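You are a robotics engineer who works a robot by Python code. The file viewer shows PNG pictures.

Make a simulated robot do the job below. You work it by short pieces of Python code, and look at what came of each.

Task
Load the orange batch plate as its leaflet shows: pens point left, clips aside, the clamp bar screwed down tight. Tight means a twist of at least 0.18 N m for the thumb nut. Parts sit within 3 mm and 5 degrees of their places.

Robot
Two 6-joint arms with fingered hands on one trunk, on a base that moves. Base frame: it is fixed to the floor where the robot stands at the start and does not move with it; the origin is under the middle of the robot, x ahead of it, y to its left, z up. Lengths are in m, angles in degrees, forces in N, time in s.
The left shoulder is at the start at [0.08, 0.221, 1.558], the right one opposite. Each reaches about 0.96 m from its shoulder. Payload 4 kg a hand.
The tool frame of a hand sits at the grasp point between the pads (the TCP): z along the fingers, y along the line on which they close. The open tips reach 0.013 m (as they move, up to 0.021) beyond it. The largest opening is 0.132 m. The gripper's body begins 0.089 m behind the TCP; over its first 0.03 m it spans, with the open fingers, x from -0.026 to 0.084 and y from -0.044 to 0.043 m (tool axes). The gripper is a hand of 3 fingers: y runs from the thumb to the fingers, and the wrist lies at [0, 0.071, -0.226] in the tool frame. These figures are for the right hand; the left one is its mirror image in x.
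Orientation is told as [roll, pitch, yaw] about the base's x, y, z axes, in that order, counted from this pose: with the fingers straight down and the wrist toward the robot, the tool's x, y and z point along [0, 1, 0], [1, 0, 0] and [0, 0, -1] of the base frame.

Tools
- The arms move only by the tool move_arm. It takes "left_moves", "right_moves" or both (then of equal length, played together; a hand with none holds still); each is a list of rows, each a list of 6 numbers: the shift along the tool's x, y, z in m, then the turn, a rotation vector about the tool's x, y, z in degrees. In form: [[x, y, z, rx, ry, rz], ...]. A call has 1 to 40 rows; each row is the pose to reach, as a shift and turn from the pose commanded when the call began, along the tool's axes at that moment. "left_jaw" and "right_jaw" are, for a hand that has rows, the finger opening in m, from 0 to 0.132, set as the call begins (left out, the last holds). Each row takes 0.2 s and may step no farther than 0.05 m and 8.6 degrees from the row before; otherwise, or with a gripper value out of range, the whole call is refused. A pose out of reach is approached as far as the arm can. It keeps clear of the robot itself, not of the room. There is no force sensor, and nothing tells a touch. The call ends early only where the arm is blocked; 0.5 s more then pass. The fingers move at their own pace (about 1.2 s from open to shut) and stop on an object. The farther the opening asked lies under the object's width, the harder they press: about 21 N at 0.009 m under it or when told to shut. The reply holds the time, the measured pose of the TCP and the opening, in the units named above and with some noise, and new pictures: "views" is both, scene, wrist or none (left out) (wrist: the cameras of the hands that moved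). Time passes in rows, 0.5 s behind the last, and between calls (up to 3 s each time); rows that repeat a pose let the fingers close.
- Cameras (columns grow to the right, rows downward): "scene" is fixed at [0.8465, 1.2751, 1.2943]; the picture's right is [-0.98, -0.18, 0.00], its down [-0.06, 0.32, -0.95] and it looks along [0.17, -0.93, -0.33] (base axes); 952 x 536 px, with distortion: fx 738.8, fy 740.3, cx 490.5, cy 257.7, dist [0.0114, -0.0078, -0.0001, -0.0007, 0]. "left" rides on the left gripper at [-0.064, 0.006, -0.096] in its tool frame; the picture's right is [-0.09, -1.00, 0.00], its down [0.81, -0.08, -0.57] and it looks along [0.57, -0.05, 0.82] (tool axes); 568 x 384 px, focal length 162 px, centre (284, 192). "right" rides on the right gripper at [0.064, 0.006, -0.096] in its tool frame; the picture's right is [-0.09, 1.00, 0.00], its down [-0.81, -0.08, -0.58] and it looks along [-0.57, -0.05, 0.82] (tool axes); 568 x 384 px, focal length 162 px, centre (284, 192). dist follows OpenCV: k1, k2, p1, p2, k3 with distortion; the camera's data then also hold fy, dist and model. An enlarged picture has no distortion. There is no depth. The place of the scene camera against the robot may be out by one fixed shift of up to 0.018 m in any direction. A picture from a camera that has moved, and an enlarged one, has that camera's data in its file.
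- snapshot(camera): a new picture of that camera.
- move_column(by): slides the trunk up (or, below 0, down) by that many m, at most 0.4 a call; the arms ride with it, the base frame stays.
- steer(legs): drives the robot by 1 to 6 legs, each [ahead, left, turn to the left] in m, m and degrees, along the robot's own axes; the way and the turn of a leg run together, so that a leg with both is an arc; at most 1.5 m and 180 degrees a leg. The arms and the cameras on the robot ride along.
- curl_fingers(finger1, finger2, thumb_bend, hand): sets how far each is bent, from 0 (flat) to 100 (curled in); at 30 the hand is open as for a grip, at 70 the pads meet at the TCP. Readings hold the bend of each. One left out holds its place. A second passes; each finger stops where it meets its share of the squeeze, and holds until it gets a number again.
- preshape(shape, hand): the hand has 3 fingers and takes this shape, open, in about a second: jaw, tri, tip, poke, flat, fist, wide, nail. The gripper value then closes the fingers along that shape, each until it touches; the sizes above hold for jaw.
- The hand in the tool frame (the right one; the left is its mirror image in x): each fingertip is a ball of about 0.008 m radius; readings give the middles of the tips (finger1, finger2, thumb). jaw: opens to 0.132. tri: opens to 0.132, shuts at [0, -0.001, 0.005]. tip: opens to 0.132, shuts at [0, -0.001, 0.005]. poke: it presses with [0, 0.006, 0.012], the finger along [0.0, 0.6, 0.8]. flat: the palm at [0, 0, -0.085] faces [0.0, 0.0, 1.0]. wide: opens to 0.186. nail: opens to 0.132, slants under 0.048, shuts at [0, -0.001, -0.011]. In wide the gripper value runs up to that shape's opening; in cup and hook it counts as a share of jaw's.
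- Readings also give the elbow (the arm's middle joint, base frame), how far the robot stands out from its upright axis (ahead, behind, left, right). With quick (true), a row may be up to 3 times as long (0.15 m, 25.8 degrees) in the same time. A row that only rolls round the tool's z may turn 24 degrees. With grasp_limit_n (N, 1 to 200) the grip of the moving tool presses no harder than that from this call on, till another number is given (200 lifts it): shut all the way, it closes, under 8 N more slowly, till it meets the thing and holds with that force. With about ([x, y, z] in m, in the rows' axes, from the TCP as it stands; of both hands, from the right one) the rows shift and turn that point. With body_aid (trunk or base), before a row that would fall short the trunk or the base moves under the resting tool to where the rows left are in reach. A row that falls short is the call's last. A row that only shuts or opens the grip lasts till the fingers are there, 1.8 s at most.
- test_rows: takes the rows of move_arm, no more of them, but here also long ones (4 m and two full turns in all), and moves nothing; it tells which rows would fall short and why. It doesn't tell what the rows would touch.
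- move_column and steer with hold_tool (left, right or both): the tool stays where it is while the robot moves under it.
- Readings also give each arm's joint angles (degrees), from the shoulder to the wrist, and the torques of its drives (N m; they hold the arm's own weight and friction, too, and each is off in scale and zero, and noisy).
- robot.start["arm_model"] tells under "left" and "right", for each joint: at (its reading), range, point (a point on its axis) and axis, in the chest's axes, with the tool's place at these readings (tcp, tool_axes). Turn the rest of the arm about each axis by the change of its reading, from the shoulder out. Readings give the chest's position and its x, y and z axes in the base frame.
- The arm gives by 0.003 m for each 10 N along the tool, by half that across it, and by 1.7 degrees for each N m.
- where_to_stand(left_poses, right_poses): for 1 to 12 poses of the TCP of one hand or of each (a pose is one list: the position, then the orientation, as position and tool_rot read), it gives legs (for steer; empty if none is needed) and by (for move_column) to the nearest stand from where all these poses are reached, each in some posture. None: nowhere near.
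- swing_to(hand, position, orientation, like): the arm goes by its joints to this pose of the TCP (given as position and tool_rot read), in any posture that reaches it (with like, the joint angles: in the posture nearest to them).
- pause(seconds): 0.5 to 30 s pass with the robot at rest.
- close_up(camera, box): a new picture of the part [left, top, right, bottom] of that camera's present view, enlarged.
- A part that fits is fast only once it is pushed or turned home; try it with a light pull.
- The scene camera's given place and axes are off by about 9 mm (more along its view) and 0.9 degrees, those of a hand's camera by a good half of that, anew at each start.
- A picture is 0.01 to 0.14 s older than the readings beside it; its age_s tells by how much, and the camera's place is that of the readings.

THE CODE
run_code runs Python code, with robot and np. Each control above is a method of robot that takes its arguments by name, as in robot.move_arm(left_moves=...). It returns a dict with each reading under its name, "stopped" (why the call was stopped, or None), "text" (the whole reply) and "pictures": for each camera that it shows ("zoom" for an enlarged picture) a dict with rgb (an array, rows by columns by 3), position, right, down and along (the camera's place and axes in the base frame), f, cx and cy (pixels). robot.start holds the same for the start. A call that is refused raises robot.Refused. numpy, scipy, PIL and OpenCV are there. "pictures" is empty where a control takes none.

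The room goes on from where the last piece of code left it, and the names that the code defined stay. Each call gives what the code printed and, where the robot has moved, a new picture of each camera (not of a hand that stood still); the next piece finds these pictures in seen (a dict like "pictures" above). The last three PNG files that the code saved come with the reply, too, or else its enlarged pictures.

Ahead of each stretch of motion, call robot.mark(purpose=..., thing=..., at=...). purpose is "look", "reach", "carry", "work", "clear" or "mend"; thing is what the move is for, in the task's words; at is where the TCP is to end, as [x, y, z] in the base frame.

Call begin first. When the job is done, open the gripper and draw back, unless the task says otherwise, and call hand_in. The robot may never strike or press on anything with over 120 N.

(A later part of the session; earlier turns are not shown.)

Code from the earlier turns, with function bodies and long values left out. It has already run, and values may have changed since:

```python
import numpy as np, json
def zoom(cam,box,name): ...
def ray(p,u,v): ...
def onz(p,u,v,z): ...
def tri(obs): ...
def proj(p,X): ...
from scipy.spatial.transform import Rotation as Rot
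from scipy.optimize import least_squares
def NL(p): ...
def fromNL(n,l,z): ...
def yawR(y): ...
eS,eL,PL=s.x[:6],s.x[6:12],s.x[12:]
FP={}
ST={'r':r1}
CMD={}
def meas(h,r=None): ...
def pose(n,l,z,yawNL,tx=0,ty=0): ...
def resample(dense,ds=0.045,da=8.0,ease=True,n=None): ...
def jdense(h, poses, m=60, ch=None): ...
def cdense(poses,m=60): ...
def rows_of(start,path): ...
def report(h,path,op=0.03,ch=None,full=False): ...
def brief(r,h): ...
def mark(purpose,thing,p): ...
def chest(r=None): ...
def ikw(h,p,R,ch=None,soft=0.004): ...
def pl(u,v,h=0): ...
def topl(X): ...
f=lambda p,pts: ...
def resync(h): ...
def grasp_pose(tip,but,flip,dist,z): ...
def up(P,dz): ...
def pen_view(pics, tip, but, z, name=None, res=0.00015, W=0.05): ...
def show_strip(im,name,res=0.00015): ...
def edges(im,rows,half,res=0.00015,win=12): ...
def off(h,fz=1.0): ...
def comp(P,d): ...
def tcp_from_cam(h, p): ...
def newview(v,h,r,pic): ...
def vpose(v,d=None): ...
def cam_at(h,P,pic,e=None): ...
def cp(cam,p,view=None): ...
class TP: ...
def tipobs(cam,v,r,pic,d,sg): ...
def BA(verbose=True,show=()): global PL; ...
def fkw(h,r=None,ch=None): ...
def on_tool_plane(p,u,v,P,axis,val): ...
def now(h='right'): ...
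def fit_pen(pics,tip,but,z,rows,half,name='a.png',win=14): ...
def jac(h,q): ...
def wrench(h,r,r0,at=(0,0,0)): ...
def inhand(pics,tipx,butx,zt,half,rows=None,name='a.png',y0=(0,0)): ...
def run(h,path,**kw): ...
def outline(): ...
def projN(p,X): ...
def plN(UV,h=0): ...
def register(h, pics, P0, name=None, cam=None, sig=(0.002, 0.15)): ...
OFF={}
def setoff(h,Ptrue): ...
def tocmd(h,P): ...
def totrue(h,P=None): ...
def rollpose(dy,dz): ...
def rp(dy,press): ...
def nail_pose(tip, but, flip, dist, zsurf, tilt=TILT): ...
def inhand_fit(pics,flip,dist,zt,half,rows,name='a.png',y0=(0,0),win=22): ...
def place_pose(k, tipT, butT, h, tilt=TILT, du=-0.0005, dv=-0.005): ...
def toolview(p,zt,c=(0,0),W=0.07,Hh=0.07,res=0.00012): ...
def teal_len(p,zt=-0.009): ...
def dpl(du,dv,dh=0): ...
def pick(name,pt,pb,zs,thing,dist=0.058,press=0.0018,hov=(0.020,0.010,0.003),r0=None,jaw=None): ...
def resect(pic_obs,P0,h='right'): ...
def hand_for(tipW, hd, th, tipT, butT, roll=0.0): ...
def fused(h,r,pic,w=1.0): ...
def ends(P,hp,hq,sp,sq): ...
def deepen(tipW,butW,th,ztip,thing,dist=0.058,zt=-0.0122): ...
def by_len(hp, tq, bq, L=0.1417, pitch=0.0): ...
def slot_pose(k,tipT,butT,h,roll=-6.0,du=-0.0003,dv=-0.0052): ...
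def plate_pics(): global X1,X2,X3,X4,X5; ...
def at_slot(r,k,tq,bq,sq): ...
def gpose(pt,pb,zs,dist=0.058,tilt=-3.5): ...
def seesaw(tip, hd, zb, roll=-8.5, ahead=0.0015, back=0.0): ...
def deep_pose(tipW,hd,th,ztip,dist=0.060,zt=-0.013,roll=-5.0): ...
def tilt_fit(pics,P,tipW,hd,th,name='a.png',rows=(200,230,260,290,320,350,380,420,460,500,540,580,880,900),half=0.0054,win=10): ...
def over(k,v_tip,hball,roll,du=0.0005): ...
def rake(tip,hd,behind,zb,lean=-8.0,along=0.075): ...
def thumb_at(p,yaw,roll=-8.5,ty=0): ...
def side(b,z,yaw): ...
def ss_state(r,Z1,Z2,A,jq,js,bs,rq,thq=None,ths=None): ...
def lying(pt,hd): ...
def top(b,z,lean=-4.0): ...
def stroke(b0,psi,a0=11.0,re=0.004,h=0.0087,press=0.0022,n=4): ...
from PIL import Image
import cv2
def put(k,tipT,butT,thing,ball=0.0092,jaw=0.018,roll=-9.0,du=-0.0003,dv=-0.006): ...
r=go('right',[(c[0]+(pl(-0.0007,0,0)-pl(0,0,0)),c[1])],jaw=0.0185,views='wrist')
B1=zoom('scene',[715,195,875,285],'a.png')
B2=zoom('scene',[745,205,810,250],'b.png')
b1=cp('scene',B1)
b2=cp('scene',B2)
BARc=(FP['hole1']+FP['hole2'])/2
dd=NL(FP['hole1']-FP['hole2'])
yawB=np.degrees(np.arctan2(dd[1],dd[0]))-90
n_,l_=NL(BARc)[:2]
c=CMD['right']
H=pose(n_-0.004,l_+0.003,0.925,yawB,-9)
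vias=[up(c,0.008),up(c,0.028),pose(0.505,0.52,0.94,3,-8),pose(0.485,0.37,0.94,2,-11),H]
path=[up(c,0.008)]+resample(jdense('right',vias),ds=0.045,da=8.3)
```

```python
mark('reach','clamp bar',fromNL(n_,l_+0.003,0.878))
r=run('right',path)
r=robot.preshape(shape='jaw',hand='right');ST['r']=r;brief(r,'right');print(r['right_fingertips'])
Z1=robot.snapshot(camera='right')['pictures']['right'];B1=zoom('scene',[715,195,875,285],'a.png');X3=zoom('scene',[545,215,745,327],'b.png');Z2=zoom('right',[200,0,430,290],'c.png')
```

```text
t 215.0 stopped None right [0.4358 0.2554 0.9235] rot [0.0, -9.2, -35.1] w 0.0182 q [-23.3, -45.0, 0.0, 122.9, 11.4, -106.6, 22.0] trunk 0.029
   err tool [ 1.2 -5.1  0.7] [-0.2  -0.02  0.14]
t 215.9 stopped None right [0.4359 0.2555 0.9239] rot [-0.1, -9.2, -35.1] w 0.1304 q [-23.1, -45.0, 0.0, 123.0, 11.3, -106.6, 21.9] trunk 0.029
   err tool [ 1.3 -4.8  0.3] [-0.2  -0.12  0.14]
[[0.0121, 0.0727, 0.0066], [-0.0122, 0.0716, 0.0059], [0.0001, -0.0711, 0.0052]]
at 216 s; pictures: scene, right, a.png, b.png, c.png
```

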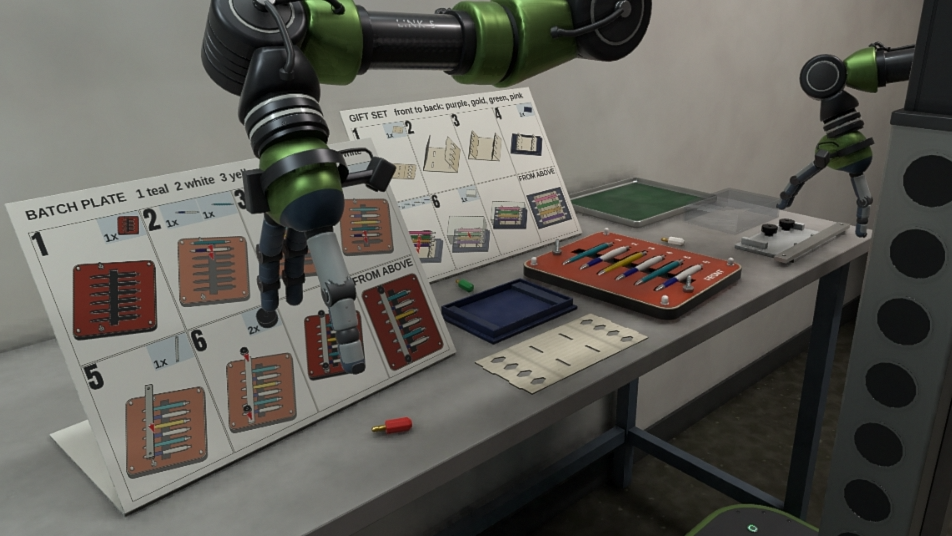

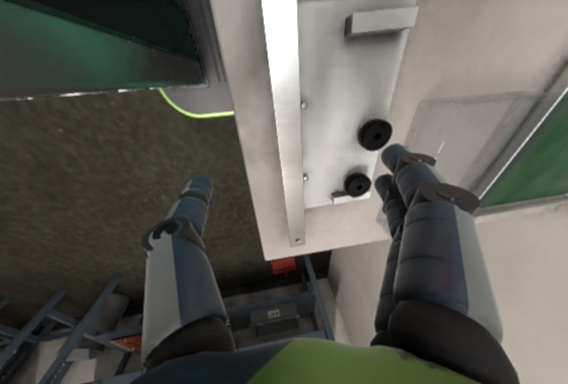

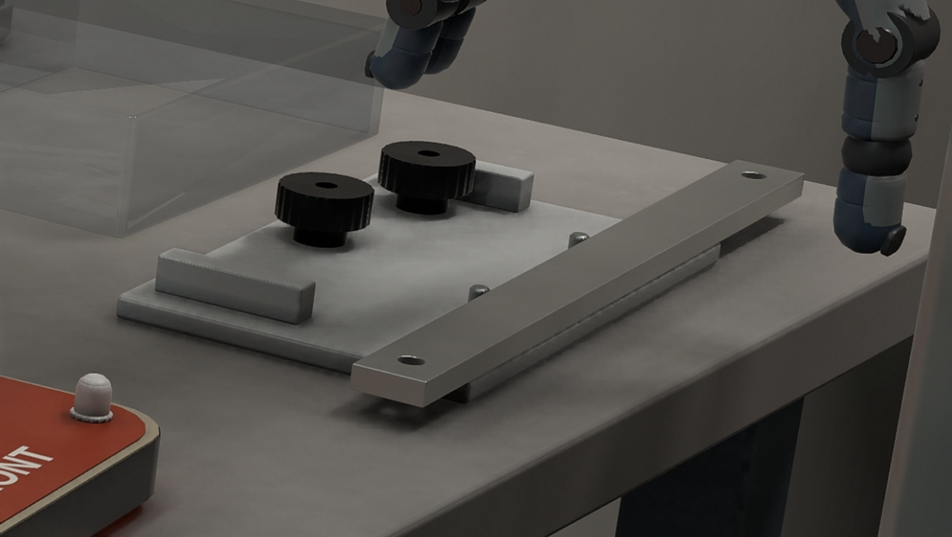

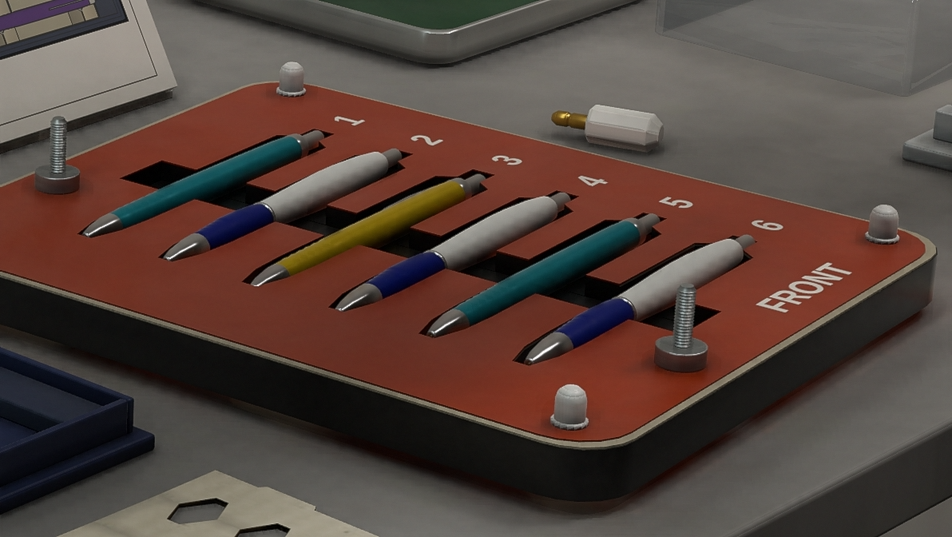

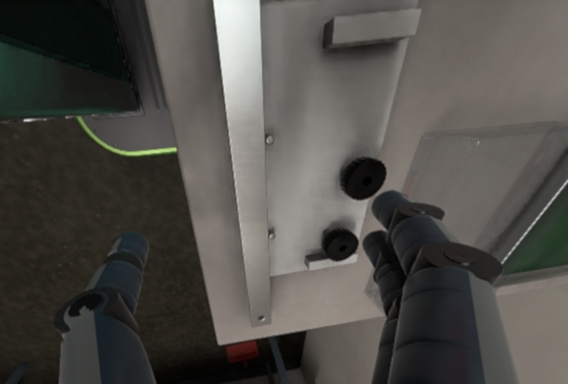

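```python
N1=zoom('right',[330,105,420,210],'a.png');N2=zoom('right',[260,150,335,255],'b.png');N3=zoom('right',[240,0,350,130],'c.png')
P=fused('right',r,N1);print(NL(P[0]),NL(meas('right',r)[0]),NL(tcp_from_cam('right',N1)[0]))
```

```text
[0.4372 0.256  0.924 ] [0.4359 0.2555 0.9239] [0.4366 0.2566 0.9243]
at 216 s; pictures: a.png, b.png, c.png
```

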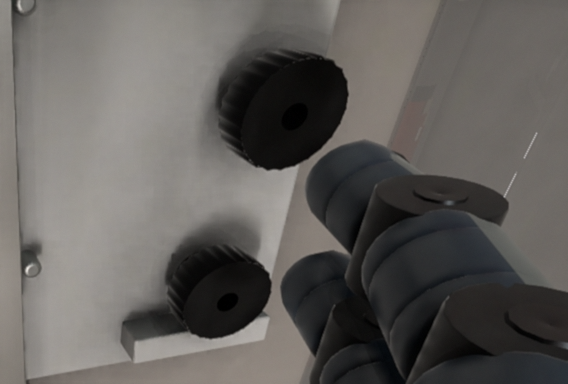

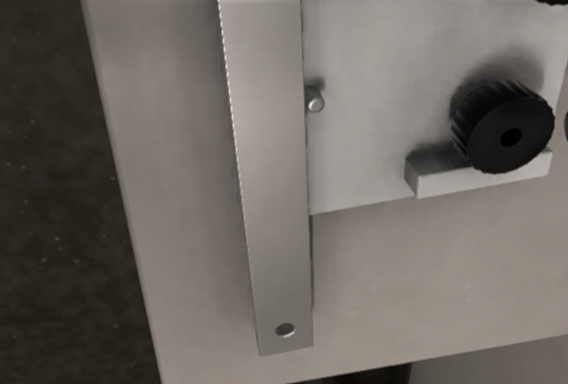

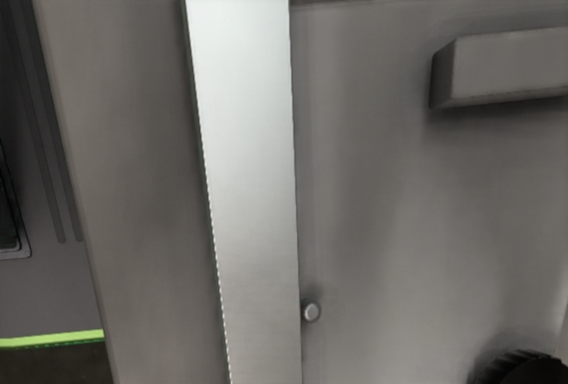

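```python
P=((meas('right',r)[0]+tcp_from_cam('right',N1)[0])/2,P[1]);setoff('right',P);print('off',NL(OFF['right'][0]))
n1,n2,n3=[cam_at('right',P,x) for x in (N1,N2,N3)];b1=cp('scene',B1)
LM={}
for nm,hc,hq,sc,sq in [('nut1',n1,(294,117),b2,(383,250)),('nut2',n1,(228,302),b2,(589,186)),('hole2',n2,(285,330),b1,(753,175)),('pin1',n3,(311,313),b1,(479,289)),('pin2',n2,(316,104),b1,(579,236)),('Rb',n2,(313,347),b1,(733,160)),('Rf',n2,(259,356),b1,(804,174))]:
    X,e=tri([(hc,*hq),(sc,*sq)]);LM[nm]=X;print(nm,NL(X),round(e[0]*2e3,1))
for q in [(186,0),(206,190),(229,380)]: print('front edge',NL(onz(n3,*q,0.8762)))
for q in [(290,0),(295,190),(301,380)]: print('back edge',NL(onz(n3,*q,0.8762)))
for q in [(219,0),(240,190),(258,350)]: print('front edge',NL(onz(n2,*q,0.8762)))
for q in [(301,0),(308,190),(313,340)]: print('back edge',NL(onz(n2,*q,0.8762)))
zt=LM['nut1'][2]
print('nut dia',[np.linalg.norm(onz(n1,*q,zt)-LM['nut1'])*2e3 for q in [(348,95),(272,169),(318,148),(241,135),(320,57)]])
print('hole dia',np.linalg.norm(onz(b1,397,360,0.8762)-onz(b1,426,361,0.8762)),np.linalg.norm(onz(n2,275,331,0.8762)-onz(n2,295,329,0.8762)),'nut hole',np.linalg.norm(onz(b2,360,250,zt)-onz(b2,406,251,zt)))
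for nm,q in [('head bottom',(379,346)),('hub bottom',(371,376)),('top front',(381,278))]:
    o,dd=ray(b2,*q);rad={'hub bottom':0.007}.get(nm,0.0125);hdir=dd[:2]/np.linalg.norm(dd[:2]);s=((LM['nut1'][:2]-o[:2])@hdir-rad)/np.linalg.norm(dd[:2]);print(nm,(o+s*dd)[2])
```

```text
off [-0.0044  0.0017 -0.0009]
nut1 [0.5233 0.2684 0.887 ] 0.5
nut2 [0.5167 0.2147 0.8874] 0.9
hole2 [0.4482 0.1301 0.8767] 0.9
pin1 [0.4578 0.2981 0.8757] 0.5
pin2 [0.4597 0.2288 0.8761] 1.1
Rb [0.4598 0.1167 0.8764] 0.1
Rf [0.4375 0.1168 0.8765] 0.8
front edge [0.432  0.3573 0.8762]
front edge [0.4322 0.3269 0.8762]
front edge [0.4334 0.2831 0.8762]
back edge [0.4535 0.3567 0.8762]
back edge [0.4539 0.3255 0.8762]
back edge [0.4549 0.2807 0.8762]
front edge [0.4346 0.2638 0.8762]
front edge [0.4359 0.2016 0.8762]
front edge [0.4376 0.1207 0.8762]
back edge [0.456  0.2611 0.8762]
back edge [0.4578 0.1974 0.8762]
back edge [0.4598 0.1208 0.8762]
nut dia [np.float64(28.038811850542373), np.float64(26.579730098833203), np.float64(26.07410914814533), np.float64(26.55625092893327), np.float64(28.001978363027987)]
hole dia 0.007969656511747815 0.007921600470922526 nut hole 0.006967584163892534
head bottom 0.8750383320793524
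hub bottom 0.8683557498737254
top front 0.8859880344369484
at 216 s; pictures: none, as the robot has not moved
```

```python
def bar_grip(zf,roll,zt=0.006,yf=0.019,l=0.2555):
    n=0.4454-(l-0.254)*0.0275;R=pose(0,0,0,1.58,roll)[1]
    p=fromNL(n,l,0)-R@np.array([0,-0.0005,zt]);p[2]=zf-(R@np.array([0,yf,zt]))[2];return p,R
G=bar_grip(0.8762,-11.0);Gc=tocmd('right',G);print(NL(G[0]));c=CMD['right']
path=[cdense([c,up(Gc,0.036)],3)[1],up(Gc,0.036),up(Gc,0.026),up(Gc,0.018),up(Gc,0.014)]
r=run('right',path,jaw=0.036,grasp_limit_n=200,views='wrist');print(r['right_fingertips'])
Z1=zoom('right',[215,60,375,260],'a.png');B3=zoom('scene',[775,200,855,260],'b.png')
```

```text
[0.4447 0.2555 0.8785]
t 217.6 stopped None right [0.4464 0.2557 0.8938] rot [0.2, -10.9, -35.0] w 0.04 q [-21.4, -42.9, 0.0, 117.1, 9.9, -101.6, 19.2] trunk 0.029
   err tool [ 2.  -2.5 -0.9] [-0.04  0.09  0.21]
[[0.0116, 0.0277, 0.005], [-0.0129, 0.0278, 0.0049], [0.0001, -0.0272, 0.0048]]
at 218 s; pictures: scene, right, a.png, b.png
```

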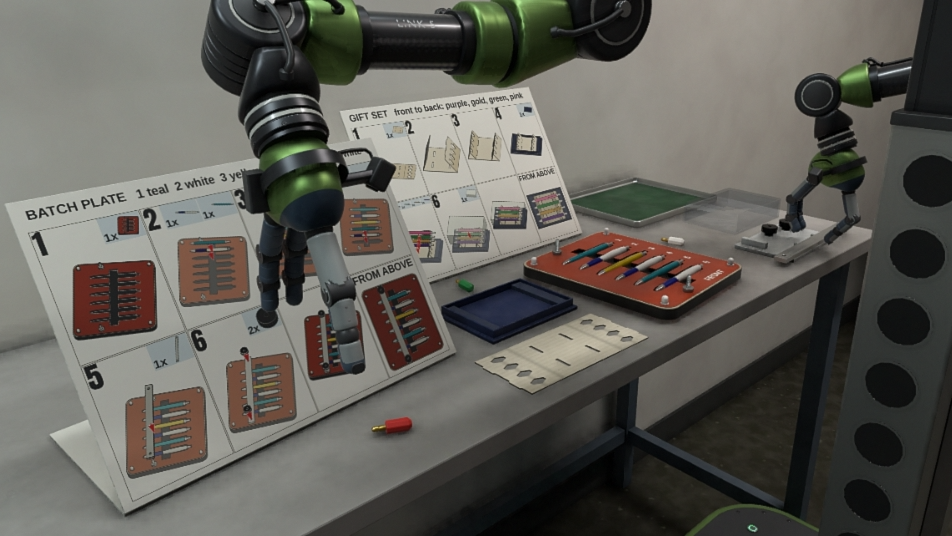

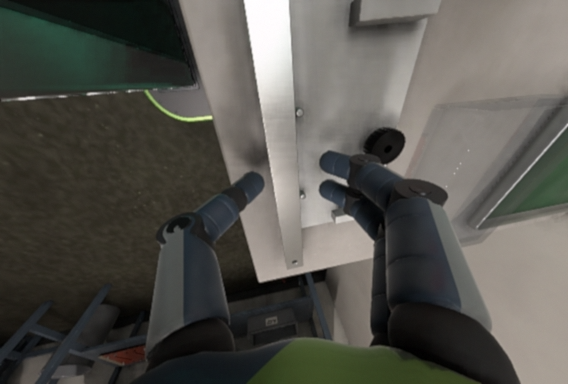

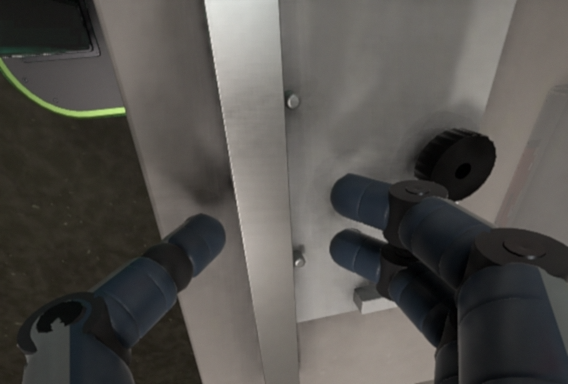

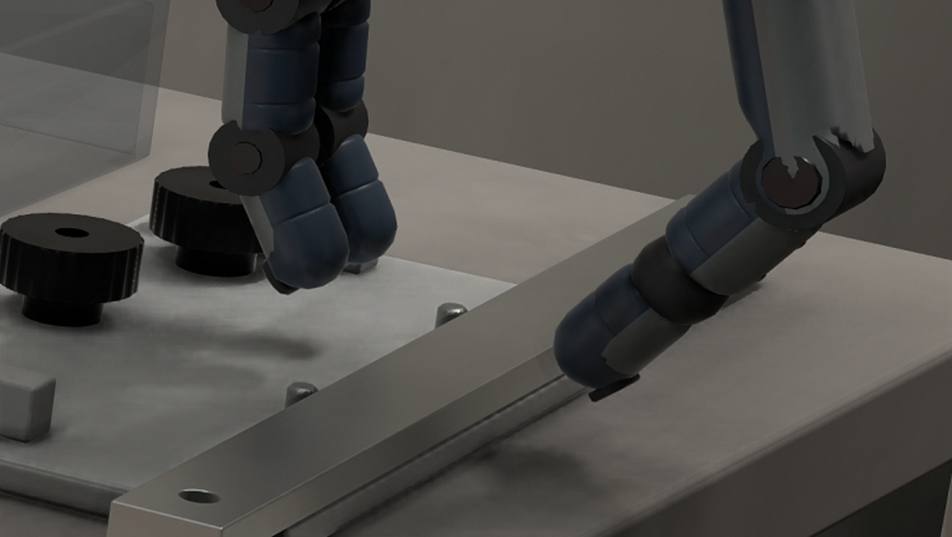

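```python
P=fused('right',r,Z1);P=((meas('right',r)[0]+tcp_from_cam('right',Z1)[0])/2,P[1]);print(NL(P[0]),NL(P[0]-CMD['right'][0]))
z1=cam_at('right',P,Z1);b3=cp('scene',B3);im=B3['rgb'].copy();im1=Z1['rgb'].copy()
print('pins',NL(onz(z1,293,101,0.8758)),NL(onz(z1,299,262,0.876)),NL(LM['pin1']),NL(LM['pin2']))
print('edges',[NL(onz(z1,*q,0.8762)) for q in [(206,5),(232,190),(259,380),(279,5),(290,190),(301,380)]])
r2=robot.close_up(camera='scene',box=[775,200,855,260])
for t in r['right_fingertips']:
    X=P[0]+P[1]@np.array(t);q=proj(b3,X);s=b3['f']/((X-b3['position'])@b3['along']);print(NL(X),q,s/1e3)
    cv2.circle(im,(int(q[0]),int(q[1])),int(0.008*s),(0,255,0),1);cv2.circle(im,(int(q[0]),int(q[1])),2,(0,255,0),-1)
    q=proj(z1,X);s=z1['f']/((X-z1['position'])@z1['along']);cv2.circle(im1,(int(q[0]),int(q[1])),int(0.008*s),(0,255,0),1)
Image.fromarray((255*(im/255)**0.6).astype(np.uint8)).save('a.png');Image.fromarray(im1).save('b.png')
```

```text
[0.4464 0.2561 0.8932] [-0.0027  0.0023 -0.0002]
pins [0.4576 0.2989 0.8758] [0.4594 0.2294 0.876 ] [0.4578 0.2981 0.8757] [0.4597 0.2288 0.8761]
edges [array([0.4323, 0.3264, 0.8762]), array([0.4326, 0.2699, 0.8762]), array([0.4334, 0.1439, 0.8762]), array([0.4536, 0.3251, 0.8762]), array([0.4557, 0.2665, 0.8762]), array([0.4603, 0.1344, 0.8762])]
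[0.4742 0.2684 0.8935] [302.4614 253.1282] 4.938872490220866
[0.475  0.2439 0.8936] [354.8326 226.6997] 4.880108451375752
[0.4206 0.2555 0.8833] [586.5027 347.897 ] 5.033009281392777
at 218 s; pictures: a.png, b.png
```

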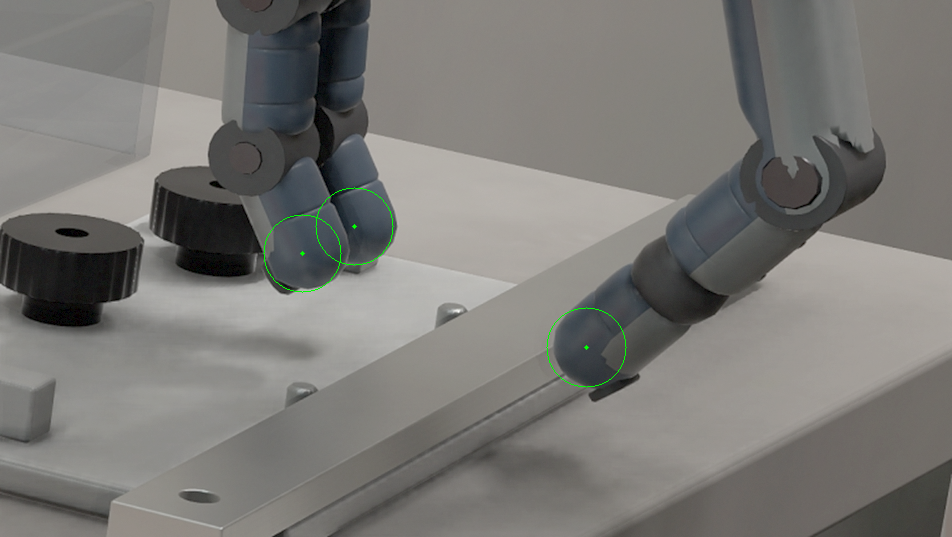

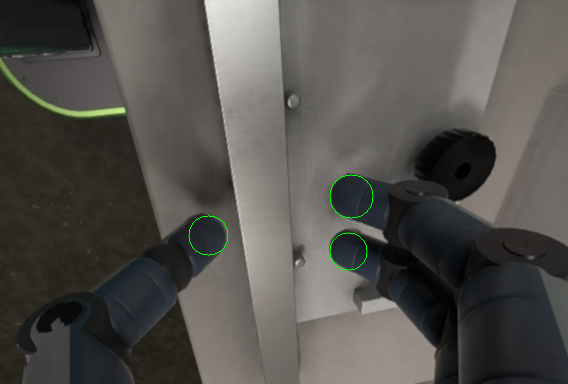

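```python
setoff('right',P)
G=bar_grip(0.8758,-9.0,zt=0.005,yf=0.022);Gc=tocmd('right',G);print(NL(G[0]),NL(Gc[0]-CMD['right'][0]));r0=r
r=run('right',[up(Gc,0.009),up(Gc,0.003),Gc],jaw=0.029,views='wrist');print(r['right_fingertips'],wrench('right',r,r0)[0])
Z1=zoom('right',[215,60,375,260],'a.png');B3=zoom('scene',[775,200,855,260],'b.png')
P=((meas('right',r)[0]+tcp_from_cam('right',Z1)[0])/2,fused('right',r,Z1)[1]);print([NL(P[0]+P[1]@np.array(t)) for t in r['right_fingertips']])
```

```text
[0.4451 0.2555 0.8773] [-0.0013 -0.0006 -0.0159]
t 218.9 stopped None right [0.4464 0.2537 0.8796] rot [-0.2, -9.3, -34.8] w 0.0284 q [-20.5, -41.1, 0.0, 113.7, 9.6, -101.8, 18.3] trunk 0.029
   err tool [ 0.5 -1.1 -2.3] [-0.38 -0.15  0.06]
[[0.0118, 0.0215, 0.0044], [-0.0119, 0.0221, 0.0044], [0.0007, -0.0228, 0.0041]] [ 0.1  0.5 -5.8]
[array([0.4677, 0.2671, 0.8774]), array([0.469 , 0.2434, 0.8775]), array([0.4243, 0.2547, 0.8706])]
at 219 s; pictures: scene, right, a.png, b.png
```

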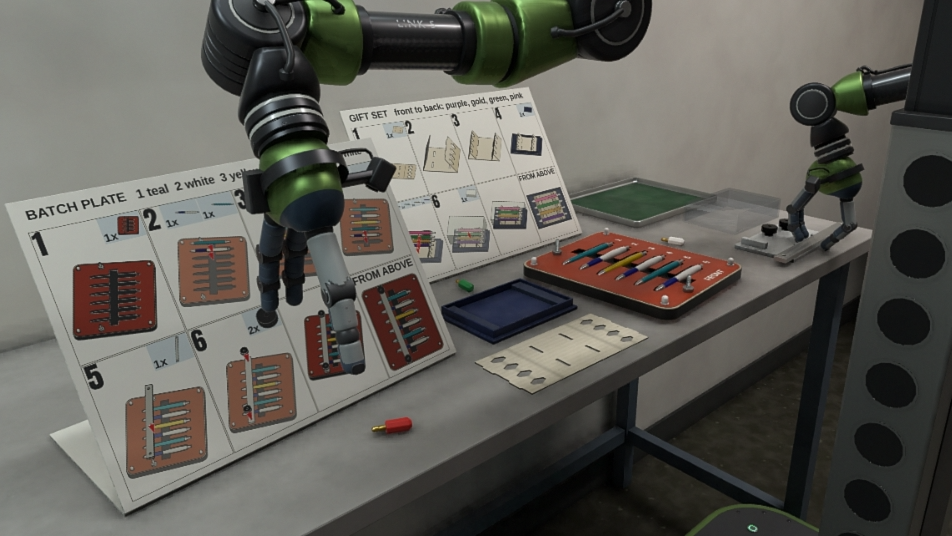

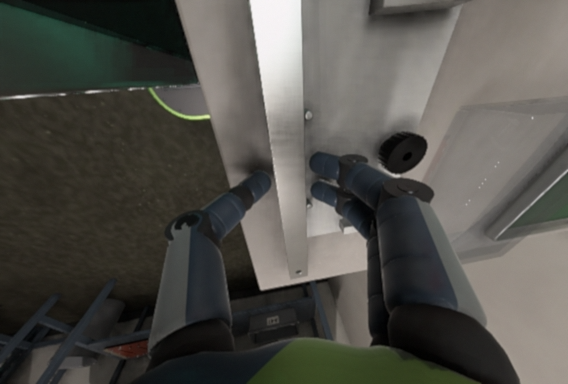

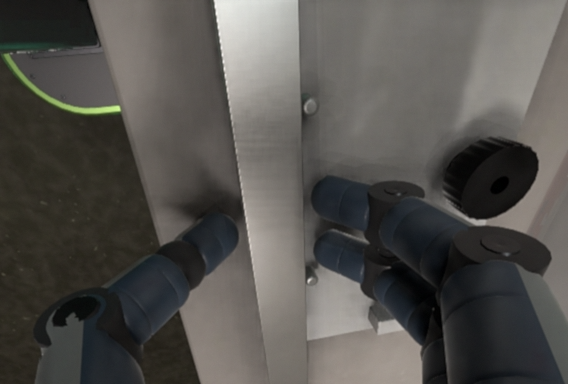

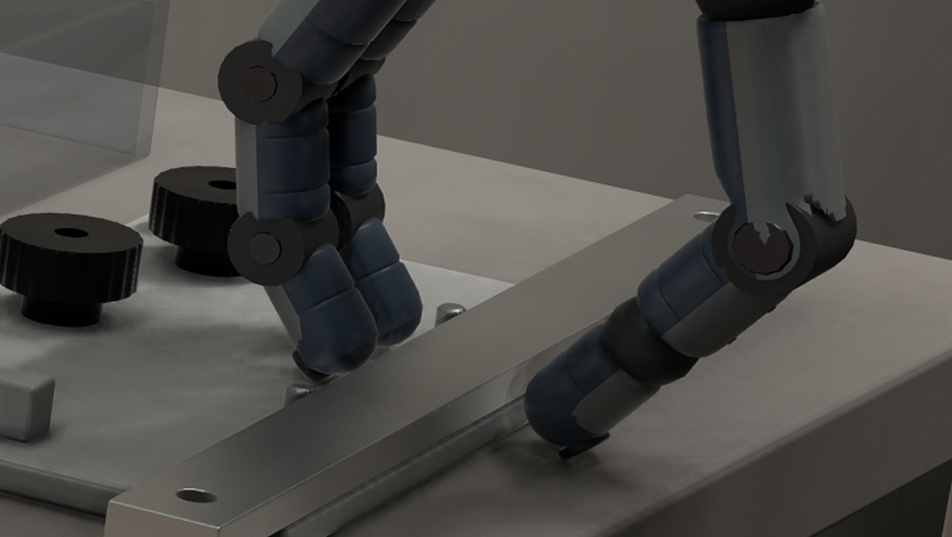

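```python
G=bar_grip(0.8748,-8.0,zt=0.0045,yf=0.018);G=(G[0]+fromNL(-0.0003,0,0),G[1]);Gc=tocmd('right',G);print(NL(Gc[0]-CMD['right'][0]))
r=run('right',[Gc,Gc,Gc],jaw=0.0,grasp_limit_n=200,views='wrist');print(r['right_fingertips'],wrench('right',r,r0)[0])
Z1=zoom('right',[215,60,375,260],'a.png');B3=zoom('scene',[775,200,855,260],'b.png')
P=((meas('right',r)[0]+tcp_from_cam('right',Z1)[0])/2,fused('right',r,Z1)[1]);print([NL(P[0]+P[1]@np.array(t)) for t in r['right_fingertips']])
```

```text
[-0.0001  0.     -0.0005]
t 220.2 stopped None right [0.4479 0.2541 0.8803] rot [-0.1, -8.7, -34.8] w 0.0171 q [-19.4, -40.6, 0.0, 113.8, 9.3, -103.1, 17.3] trunk 0.029
   err tool [ 0.9  0.8 -3.3] [-0.78 -0.05  0.06]
[[0.0113, 0.0152, 0.0062], [-0.0123, 0.0162, 0.0055], [-0.0004, -0.0215, 0.0048]] [ 0.6  4.4 -8.1]
[array([0.4635, 0.2668, 0.8759]), array([0.465 , 0.2433, 0.8768]), array([0.4273, 0.2541, 0.8719])]
at 220 s; pictures: scene, right, a.png, b.png
```

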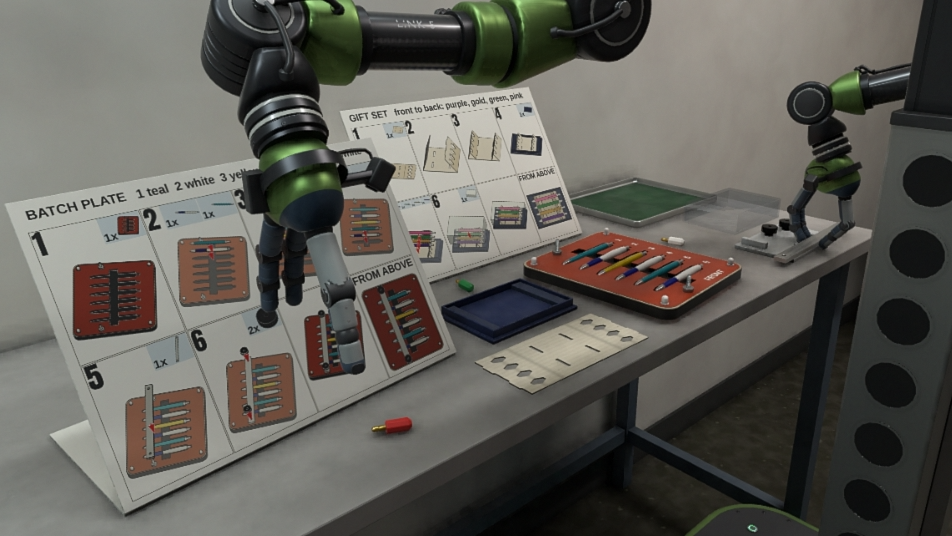

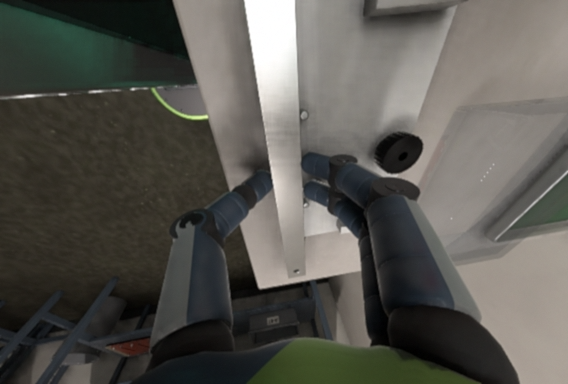

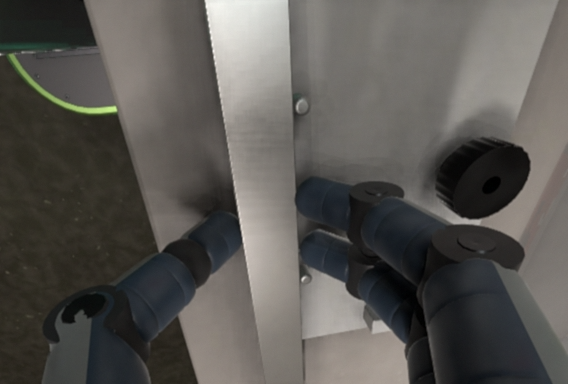

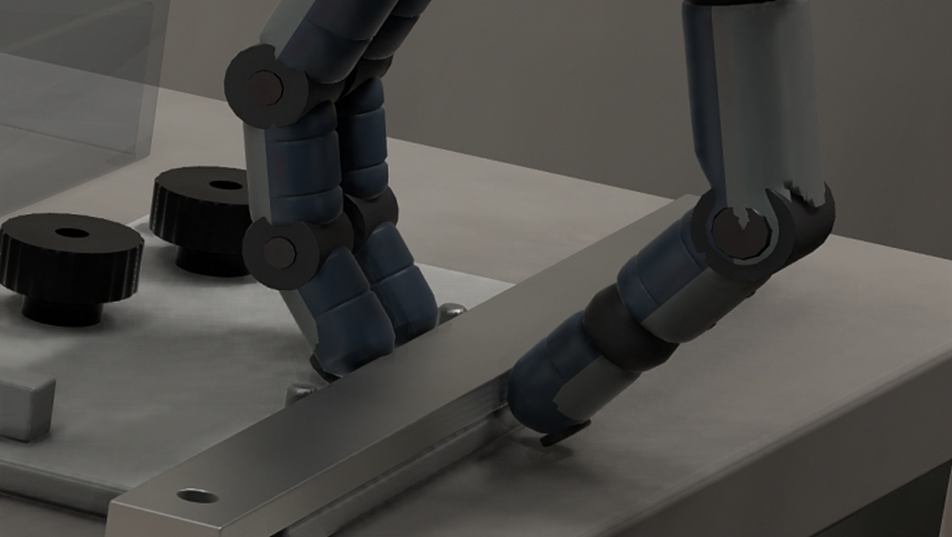

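```python
c=CMD['right'];mark('carry','clamp bar',pl(0,0.0349,0.015));r0=r
r=run('right',[up(c,z) for z in (0.005,0.011,0.018,0.025)],views='wrist');print(r['right_fingertips'],wrench('right',r,r0)[0])
Z1=zoom('right',[215,60,375,290],'a.png');B1=zoom('scene',[745,195,875,275],'b.png');B3=zoom('scene',[775,190,855,250],'c.png')
```

```text
t 222.2 stopped None right [0.4464 0.255  0.9016] rot [-0.1, -7.9, -34.9] w 0.0143 q [-19.3, -41.7, 0.0, 117.9, 9.7, -106.7, 17.8] trunk 0.029
   err tool [ 1.9 -1.3  0.2] [ 0.02 -0.06  0.16]
[[0.0123, 0.0131, 0.005], [-0.0117, 0.0125, 0.0055], [-0.0002, -0.0135, 0.0012]] [-0.4 -4.3  9.7]
at 222 s; pictures: scene, right, a.png, b.png, c.png
```

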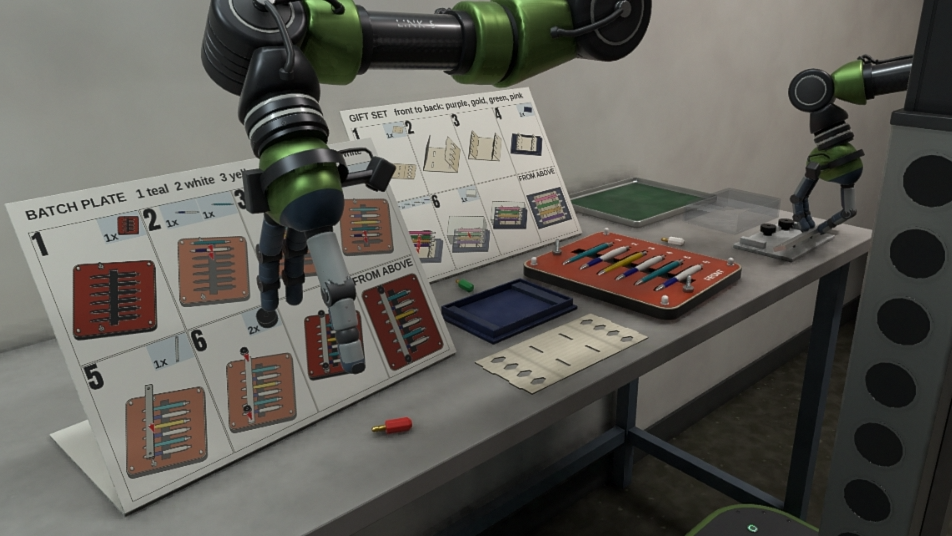

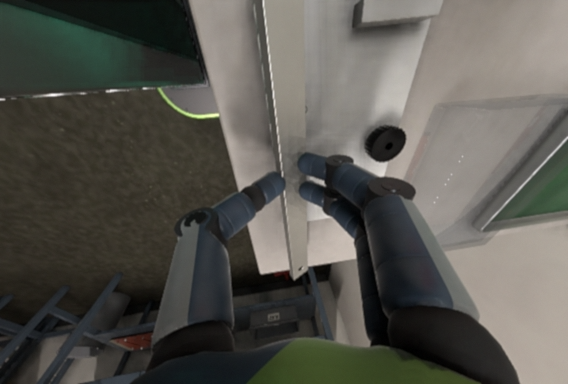

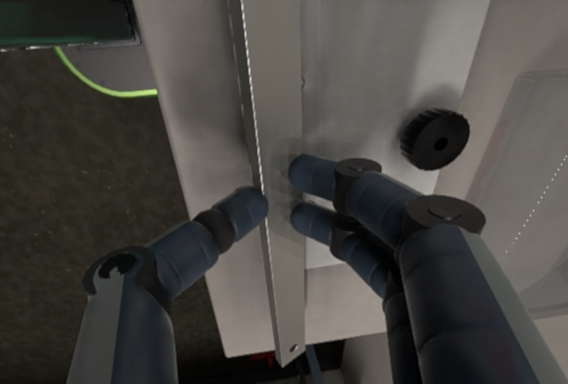

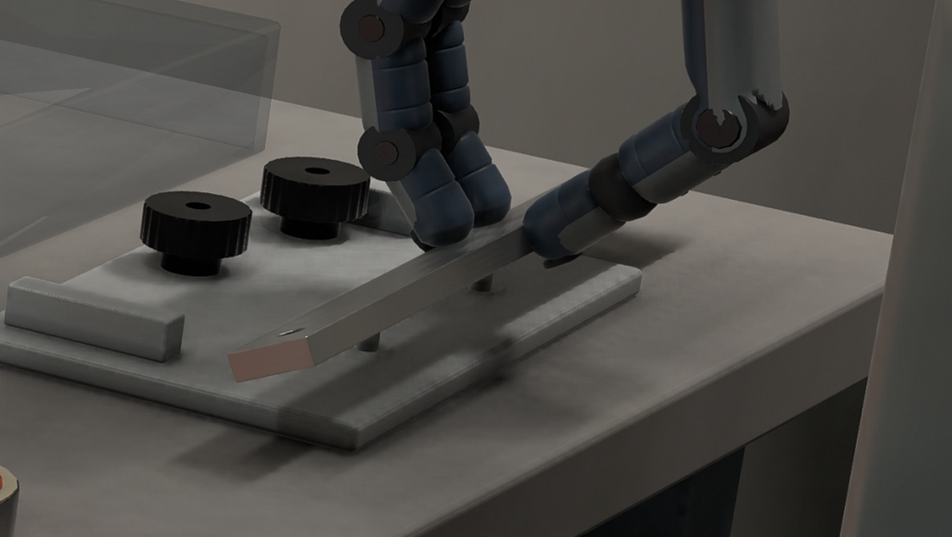

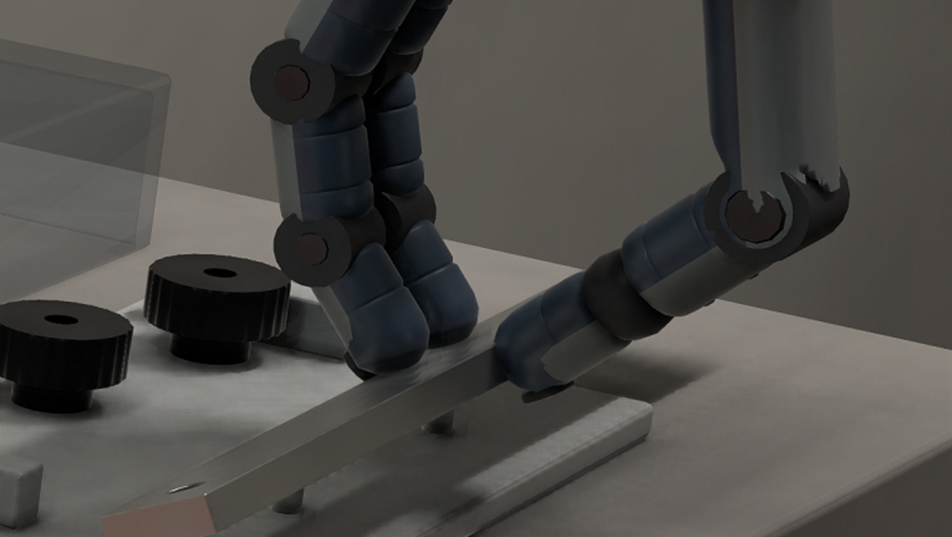

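```python
P=((meas('right',r)[0]+tcp_from_cam('right',Z1)[0])/2,fused('right',r,Z1)[1]);print(NL(P[0]),NL(P[0]-CMD['right'][0]),[NL(P[0]+P[1]@np.array(t)) for t in r['right_fingertips']])
z1=cam_at('right',P,Z1);b1=cp('scene',B1)
BW,BL,BT=0.0219,0.272,0.008
def barR(x): return yawR(x[0]-36.5)@Rot.from_rotvec([0,x[1],0],degrees=True).as_matrix()@Rot.from_rotvec([x[2],0,0],degrees=True).as_matrix()
def bpt(x,a,b,c): return fromNL(*x[:3])+barR(x[3:])@np.array([a*BL/2,b*BW/2,c*BT/2])   # a:+1 left, b:+1 back, c:+1 bottom
obs=[(b1,(1,1,-1),(227,355)),(b1,(1,1,1),(236,382)),(b1,(1,-1,-1),(307,338)),(b1,(1,-1,1),(315,365)),(z1,(-1,-1,-1),(282,367)),(z1,(-1,1,-1),(305,350)),(z1,(-0.899,0,-1),(294,348)),(b1,(0.899,0,-1),(292,332))]
lin=[(z1,(-1,-1),(243,5)),(z1,(-1,-1),(258,150)),(z1,(1,-1),(300,5)),(z1,(1,-1),(302,140))]
def lres(cam,A,B,q):
    a,b=proj(cam,A),proj(cam,B);t=(b-a)/np.linalg.norm(b-a);return t[0]*(q[1]-a[1])-t[1]*(q[0]-a[0])
def res(x): return np.r_[np.concatenate([proj(c_,bpt(x,*k))-q for c_,k,q in obs]),[lres(c_,bpt(x,0.3,*k),bpt(x,-0.5,*k),q) for c_,k,q in lin]]
s=least_squares(res,[0.445,0.251,0.89,1.5,0,20],x_scale=[.001]*3+[1]*3);xb=s.x;print(xb,s.fun.round(1))
for k in [(1,1,1),(-1,1,1),(1,-1,1),(-1,-1,1),(0,1,-1),(0,-1,1)]: print(k,NL(bpt(xb,*k)))
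print('table right edge',[NL(onz(z1,*q,0.86)) for q in [(227,357),(272,352),(400,337)]],[NL(onz(b1,*q,0.86)) for q in [(300,104),(600,170),(880,232)]])
print('holder',[NL(onz(b1,*q,0.86)) for q in [(357,451),(640,292)]],[NL(onz(z1,*q,0.868)) for q in [(310,268),(335,265)]],'pin1',NL(onz(b1,369,346,0.868)),'pin2',NL(onz(b1,483,287,0.868)))
print('nuts',[NL(onz(b1,*q,0.887)) for q in [(198,206),(317,171)]])
```

```text
[0.4463 0.2553 0.9016] [-0.0013  0.002  -0.0003] [array([0.4596, 0.2679, 0.8985]), array([0.4598, 0.2439, 0.8979]), array([0.4331, 0.2547, 0.8986])]
[ 0.4488  0.2483  0.8897  1.2691  0.0684 25.6865] [-0.5 -1.4 -0.1  1.7 -0.2 -1.9  1.4  1.6  0.2 -0.2 -0.1 -0.1 -0.8  0.4 -0.6  0.3 -0.6  0.4  0.6  0.3]
(1, 1, 1) [0.4539 0.3844 0.8815]
(-1, 1, 1) [0.46   0.1125 0.8812]
(1, -1, 1) [0.4342 0.384  0.891 ]
(-1, -1, 1) [0.4402 0.112  0.8907]
(0, 1, -1) [0.4604 0.2485 0.8886]
(0, -1, 1) [0.4372 0.248  0.8908]
table right edge [array([0.3971, 0.0709, 0.86  ]), array([0.4393, 0.0665, 0.86  ]), array([0.5702, 0.054 , 0.86  ])] [array([0.594 , 0.0645, 0.86  ]), array([0.4983, 0.0665, 0.86  ]), array([0.4159, 0.0687, 0.86  ])]
holder [array([0.4351, 0.3517, 0.86  ]), array([0.4403, 0.1728, 0.86  ])] [array([0.4713, 0.1798, 0.868 ]), array([0.4894, 0.179 , 0.868 ])] pin1 [0.4611 0.294  0.868 ] pin2 [0.4625 0.224  0.868 ]
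nuts [array([0.525, 0.269, 0.887]), array([0.5178, 0.2142, 0.887 ])]
at 222 s; pictures: none, as the robot has not moved
```

```python
setoff('right',P);Bw=(fromNL(*xb[:3]),barR(xb[3:]));Bt=(P[1].T@(Bw[0]-P[0]),P[1].T@Bw[1])
def hand_bar(x,Bt):
    R=barR(x[3:])@Bt[1].T;return fromNL(*x[:3])-R@Bt[0],R
print('pitch sign',NL(bpt([0.45,0.16,0.87,1.3,4.2,0],-1,0,1)))
X=[[0.4487,0.235,0.8895,1.3,0,22],[0.4488,0.208,0.887,1.3,1.0,16.5],[0.4487,0.180,0.8825,1.3,2.6,11],[0.4487,0.164,0.877,1.3,3.9,8],[0.4487,0.160,0.8732,1.3,4.2,7]]
sg=1 if NL(bpt([0.45,0.16,0.87,1.3,4.2,0],-1,0,1))[2]<0.866 else -1
for x in X: x[4]*=sg
path=[tocmd('right',hand_bar(x,Bt)) for x in X];report('right',path,full=True)
for x in X: print([NL(bpt(x,a,1,1)).round(4) for a in ((0.177-x[1])/0.136,(0.067-x[1])/0.136,(0.227-x[1])/0.136)],NL(bpt(x,(0.227-x[1])/0.136,1,-1)).round(4))
print(robot.test_rows(right_moves=rows_of(CMD['right'],path))['text'])
for ro in (0,-4,-7): print(ro,ikw('right',*pose(0.448,0.153,0.875,1.3,ro,sg*4.2)))
```

```text
pitch sign [0.4531 0.0247 0.8561]
[0.447 0.24  0.902] [ -0. -12.   2.] [ -12.  -44.    0.  119.    5. -103.   10.]
[0.446 0.213 0.899] [  1. -17.   2.] [ 12. -48.   0. 119.  -5. -94. -14.]
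[0.445 0.184 0.894] [  3. -23.   1.] [ 53. -47.   0. 118. -13. -83. -52.]
[0.444 0.168 0.888] [  4. -26.  -0.] [ 71. -45.   0. 116. -13. -80. -70.]
[0.444 0.164 0.885] [  4. -27.  -0.] [ 75. -44.   0. 115. -13. -78. -74.]
right 5 rows, joint margin 12.3 {'wall': 0.447, 'leaf2': 0.391, 'leaf1': 0.689, 'box': 0.099, 'nuts': -0.01, 'studs': 0.322}
[array([0.4587, 0.1772, 0.8817]), array([0.4612, 0.0672, 0.8817]), array([0.4575, 0.2272, 0.8817])] [0.4605 0.2273 0.8891]
[array([0.4589, 0.1773, 0.8795]), array([0.4614, 0.0674, 0.8776]), array([0.4577, 0.2273, 0.8804])] [0.46   0.2272 0.8881]
[array([0.4587, 0.1775, 0.8764]), array([0.4612, 0.0676, 0.8714]), array([0.4576, 0.2274, 0.8786])] [0.4591 0.2271 0.8865]
[array([0.4587, 0.1776, 0.8724]), array([0.4612, 0.0679, 0.8649]), array([0.4575, 0.2274, 0.8758])] [0.4587 0.2269 0.8837]
[array([0.4587, 0.1776, 0.8692]), array([0.4612, 0.0679, 0.8611]), array([0.4576, 0.2274, 0.8728])] [0.4585 0.2269 0.8807]
right hand would fall short: row 3, 4, 5 (row 3: the arm would meet the robot's body; short by 0.027 m and 6.0 degrees; another posture of the arm reaches the last pose; with body_aid the robot looks for a place from which the rows are in reach)
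right fingertips at the last pose, as now bent (base frame): [[0.472, -0.129, 0.886], [0.459, -0.149, 0.883], [0.445, -0.124, 0.877]]
0 [  32.4776  -31.9091    0.      107.576   -19.5337 -111.1809  -36.742 ]
-4 [  36.0429  -33.9816    0.      109.3271  -18.9771 -106.5336  -39.3718]
-7 [  39.1944  -35.46      0.      110.426   -18.5465 -102.8734  -41.8166]
at 222 s; pictures: scene
```

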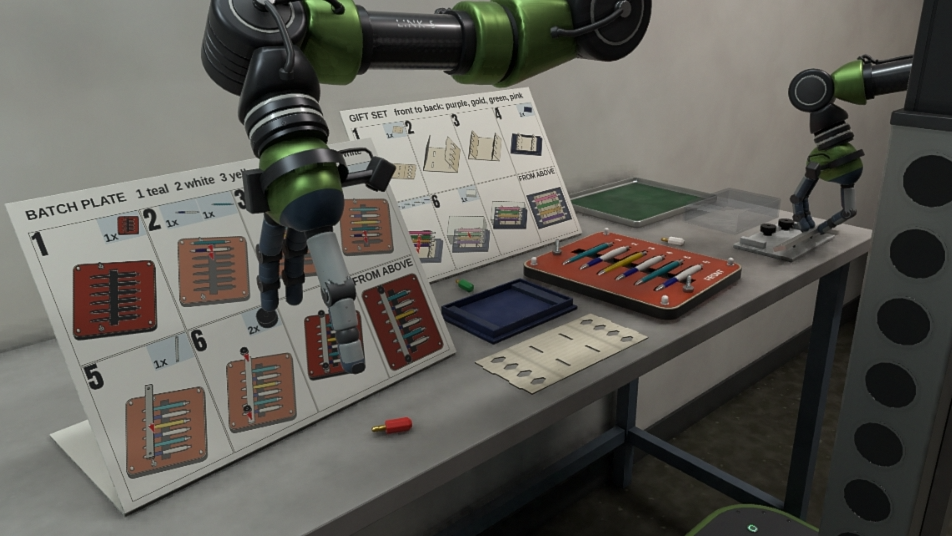

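```python
for rl in (25,21,18):
    X=[[0.4480,0.235,0.8895,1.3,0,25.7],[0.4475,0.208,0.888,1.3,1.0,(25.7*2+rl)/3],[0.4472,0.180,0.8845,1.3,2.6,(25.7+2*rl)/3],[0.447,0.164,0.880,1.3,3.9,rl],[0.447,0.160,0.8765,1.3,4.2,rl]]
    for x in X: x[4]*=sg
    path=[tocmd('right',hand_bar(x,Bt)) for x in X];print(rl,ikw('right',*path[-1]))
    print(robot.test_rows(right_moves=rows_of(CMD['right'],path))['text'][:260])
for ro in (0,-4,-7):
    print(ro,robot.test_rows(right_moves=rows_of(CMD['right'],[pose(0.448,0.153,0.875,1.3,ro,sg*4.2)]))['text'][:260])
```

```text
25 [  37.6563  -38.3237    0.      114.2965  -16.9937 -102.9412  -40.594 ]
right hand would fall short: row 3, 4, 5 (row 3: the arm would meet the robot's body; short by 0.017 m and 1.0 degrees; no clear posture reaches the last pose from here; it does with the base 0.1 m ahead and 0.0 to the left; it does with the tool turned by [3.
21 [ 43.4559 -40.2722   0.     115.3024 -16.6068 -97.4734 -45.2761]
right hand would fall short: row 3, 4, 5 (row 3: the arm would meet the robot's body; short by 0.02 m and 2.0 degrees; no clear posture reaches the last pose from here; it does with the base 0.1 m ahead and 0.0 to the left; it does with the tool turned by [2.0
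18 [ 48.7369 -41.5702   0.     115.8182 -16.2288 -93.2466 -49.7421]
right hand would fall short: row 3, 4, 5 (row 3: the arm would meet the robot's body; short by 0.021 m and 2.0 degrees; no clear posture reaches the last pose from here; it does with the base 0.1 m ahead and 0.0 to the left; it does with the tool turned by [2.
0 right hand would fall short: row 1 (row 1: the arm would meet the robot's body; short by 0.048 m and 4.0 degrees; no clear posture reaches the last pose from here; it does with the base 0.1 m ahead and 0.0 to the left; it does with the tool turned by [-12.0, 9
-4 right hand would fall short: row 1 (row 1: the arm would meet the robot's body; short by 0.05 m and 3.0 degrees; no clear posture reaches the last pose from here; it does with the base 0.1 m ahead and 0.0 to the left; it does with the tool turned by [-12.0, 9.
-7 right hand would fall short: row 1 (row 1: the arm would meet the robot's body; short by 0.053 m and 2.0 degrees; no clear posture reaches the last pose from here; it does with the base 0.1 m ahead and 0.0 to the left; it does with the tool turned by [3.0, -15
at 222 s; pictures: scene
```

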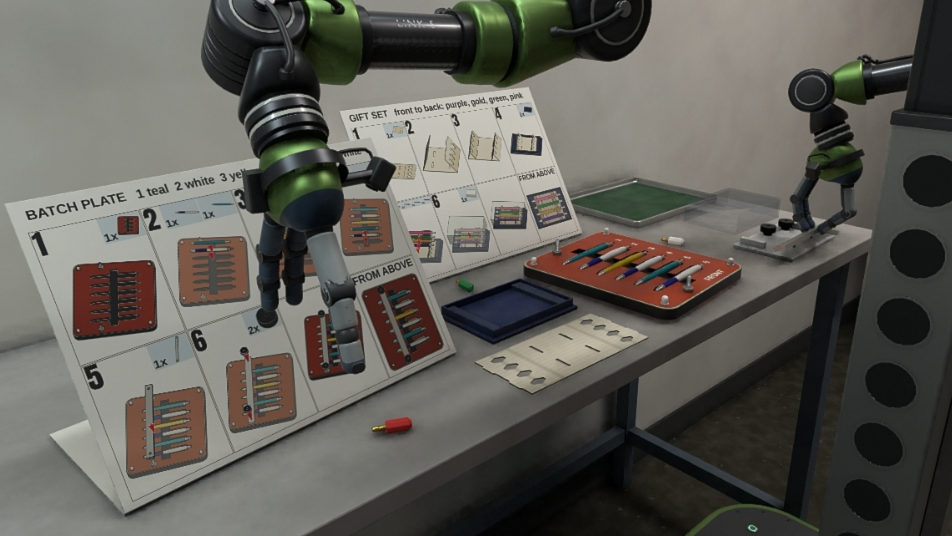

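```python
x3=cp('scene',X3);print('plate top edge',[NL(onz(x3,*q,PL[2])).round(4) for q in [(640,437),(800,340),(930,262),(934,245),(905,230),(700,182)]],'bottom',[NL(onz(x3,*q,0.864)).round(4) for q in [(650,490),(800,390),(925,310)]])
for rl in (25,19,13):
    X=[[0.447,0.265,0.8898,1.3,0,25.7],[0.4445,0.30,0.889,1.3,-0.8,(25.7*2+rl)/3],[0.442,0.34,0.886,1.3,-2,(25.7+2*rl)/3],[0.4405,0.368,0.880,1.3,-2.9,rl],[0.440,0.374,0.8765,1.3,-2.9,rl]]
    for x in X: x[4]*=sg
    path=[tocmd('right',hand_bar(x,Bt)) for x in X];print(rl,ikw('right',*path[-1]))
    print(robot.test_rows(right_moves=rows_of(CMD['right'],path))['text'][:260])
for ro in (0,-3,-6):
    p_=pose(0.44,0.377,0.875,1.3,ro,-sg*2.9);print(ro,ikw('right',*p_),robot.test_rows(right_moves=rows_of(CMD['right'],[p_]))['text'][:260])
```

```text
plate top edge [array([0.4343, 0.698 , 0.8828]), array([0.4424, 0.5966, 0.8828]), array([0.4494, 0.5043, 0.8828]), array([0.4567, 0.4887, 0.8828]), array([0.471 , 0.4826, 0.8828]), array([0.5465, 0.4908, 0.8828])] bottom [array([0.4331, 0.6919, 0.864 ]), array([0.4431, 0.592 , 0.864 ]), array([0.451 , 0.5006, 0.864 ])]
25 [-62.6704 -27.9376   0.     109.3031  26.2163 -99.3303  61.7069]
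every row is in reach
right fingertips at the last pose, as now bent (base frame): [[0.596, 0.048, 0.884], [0.582, 0.028, 0.884], [0.567, 0.053, 0.885]]
19 [-69.8832 -29.6467   0.     110.6347  22.5636 -93.4794  67.5038]
every row is in reach
right fingertips at the last pose, as now bent (base frame): [[0.595, 0.048, 0.885], [0.582, 0.028, 0.886], [0.567, 0.053, 0.883]]
13 [-77.8973 -30.7957   0.     111.1542  18.2737 -88.1928  74.6466]
every row is in reach
right fingertips at the last pose, as now bent (base frame): [[0.594, 0.049, 0.886], [0.581, 0.029, 0.887], [0.566, 0.053, 0.881]]
0 [ -53.47    -24.6131    0.      103.6005   30.3249 -105.7902   54.3464] every row is in reach
right fingertips at the last pose, as now bent (base frame): [[0.595, 0.045, 0.869], [0.581, 0.025, 0.869], [0.567, 0.05, 0.873]]
-3 [ -56.1595  -25.7854    0.      104.9208   28.9244 -102.8653   56.2275] every row is in reach
right fingertips at the last pose, as now bent (base frame): [[0.595, 0.045, 0.87], [0.581, 0.025, 0.87], [0.567, 0.05, 0.873]]
-6 [-59.0751 -26.8752   0.     106.0573  27.4369 -99.8935  58.3818] every row is in reach
right fingertips at the last pose, as now bent (base frame): [[0.595, 0.045, 0.87], [0.581, 0.025, 0.87], [0.567, 0.05, 0.872]]
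at 222 s; pictures: scene
```

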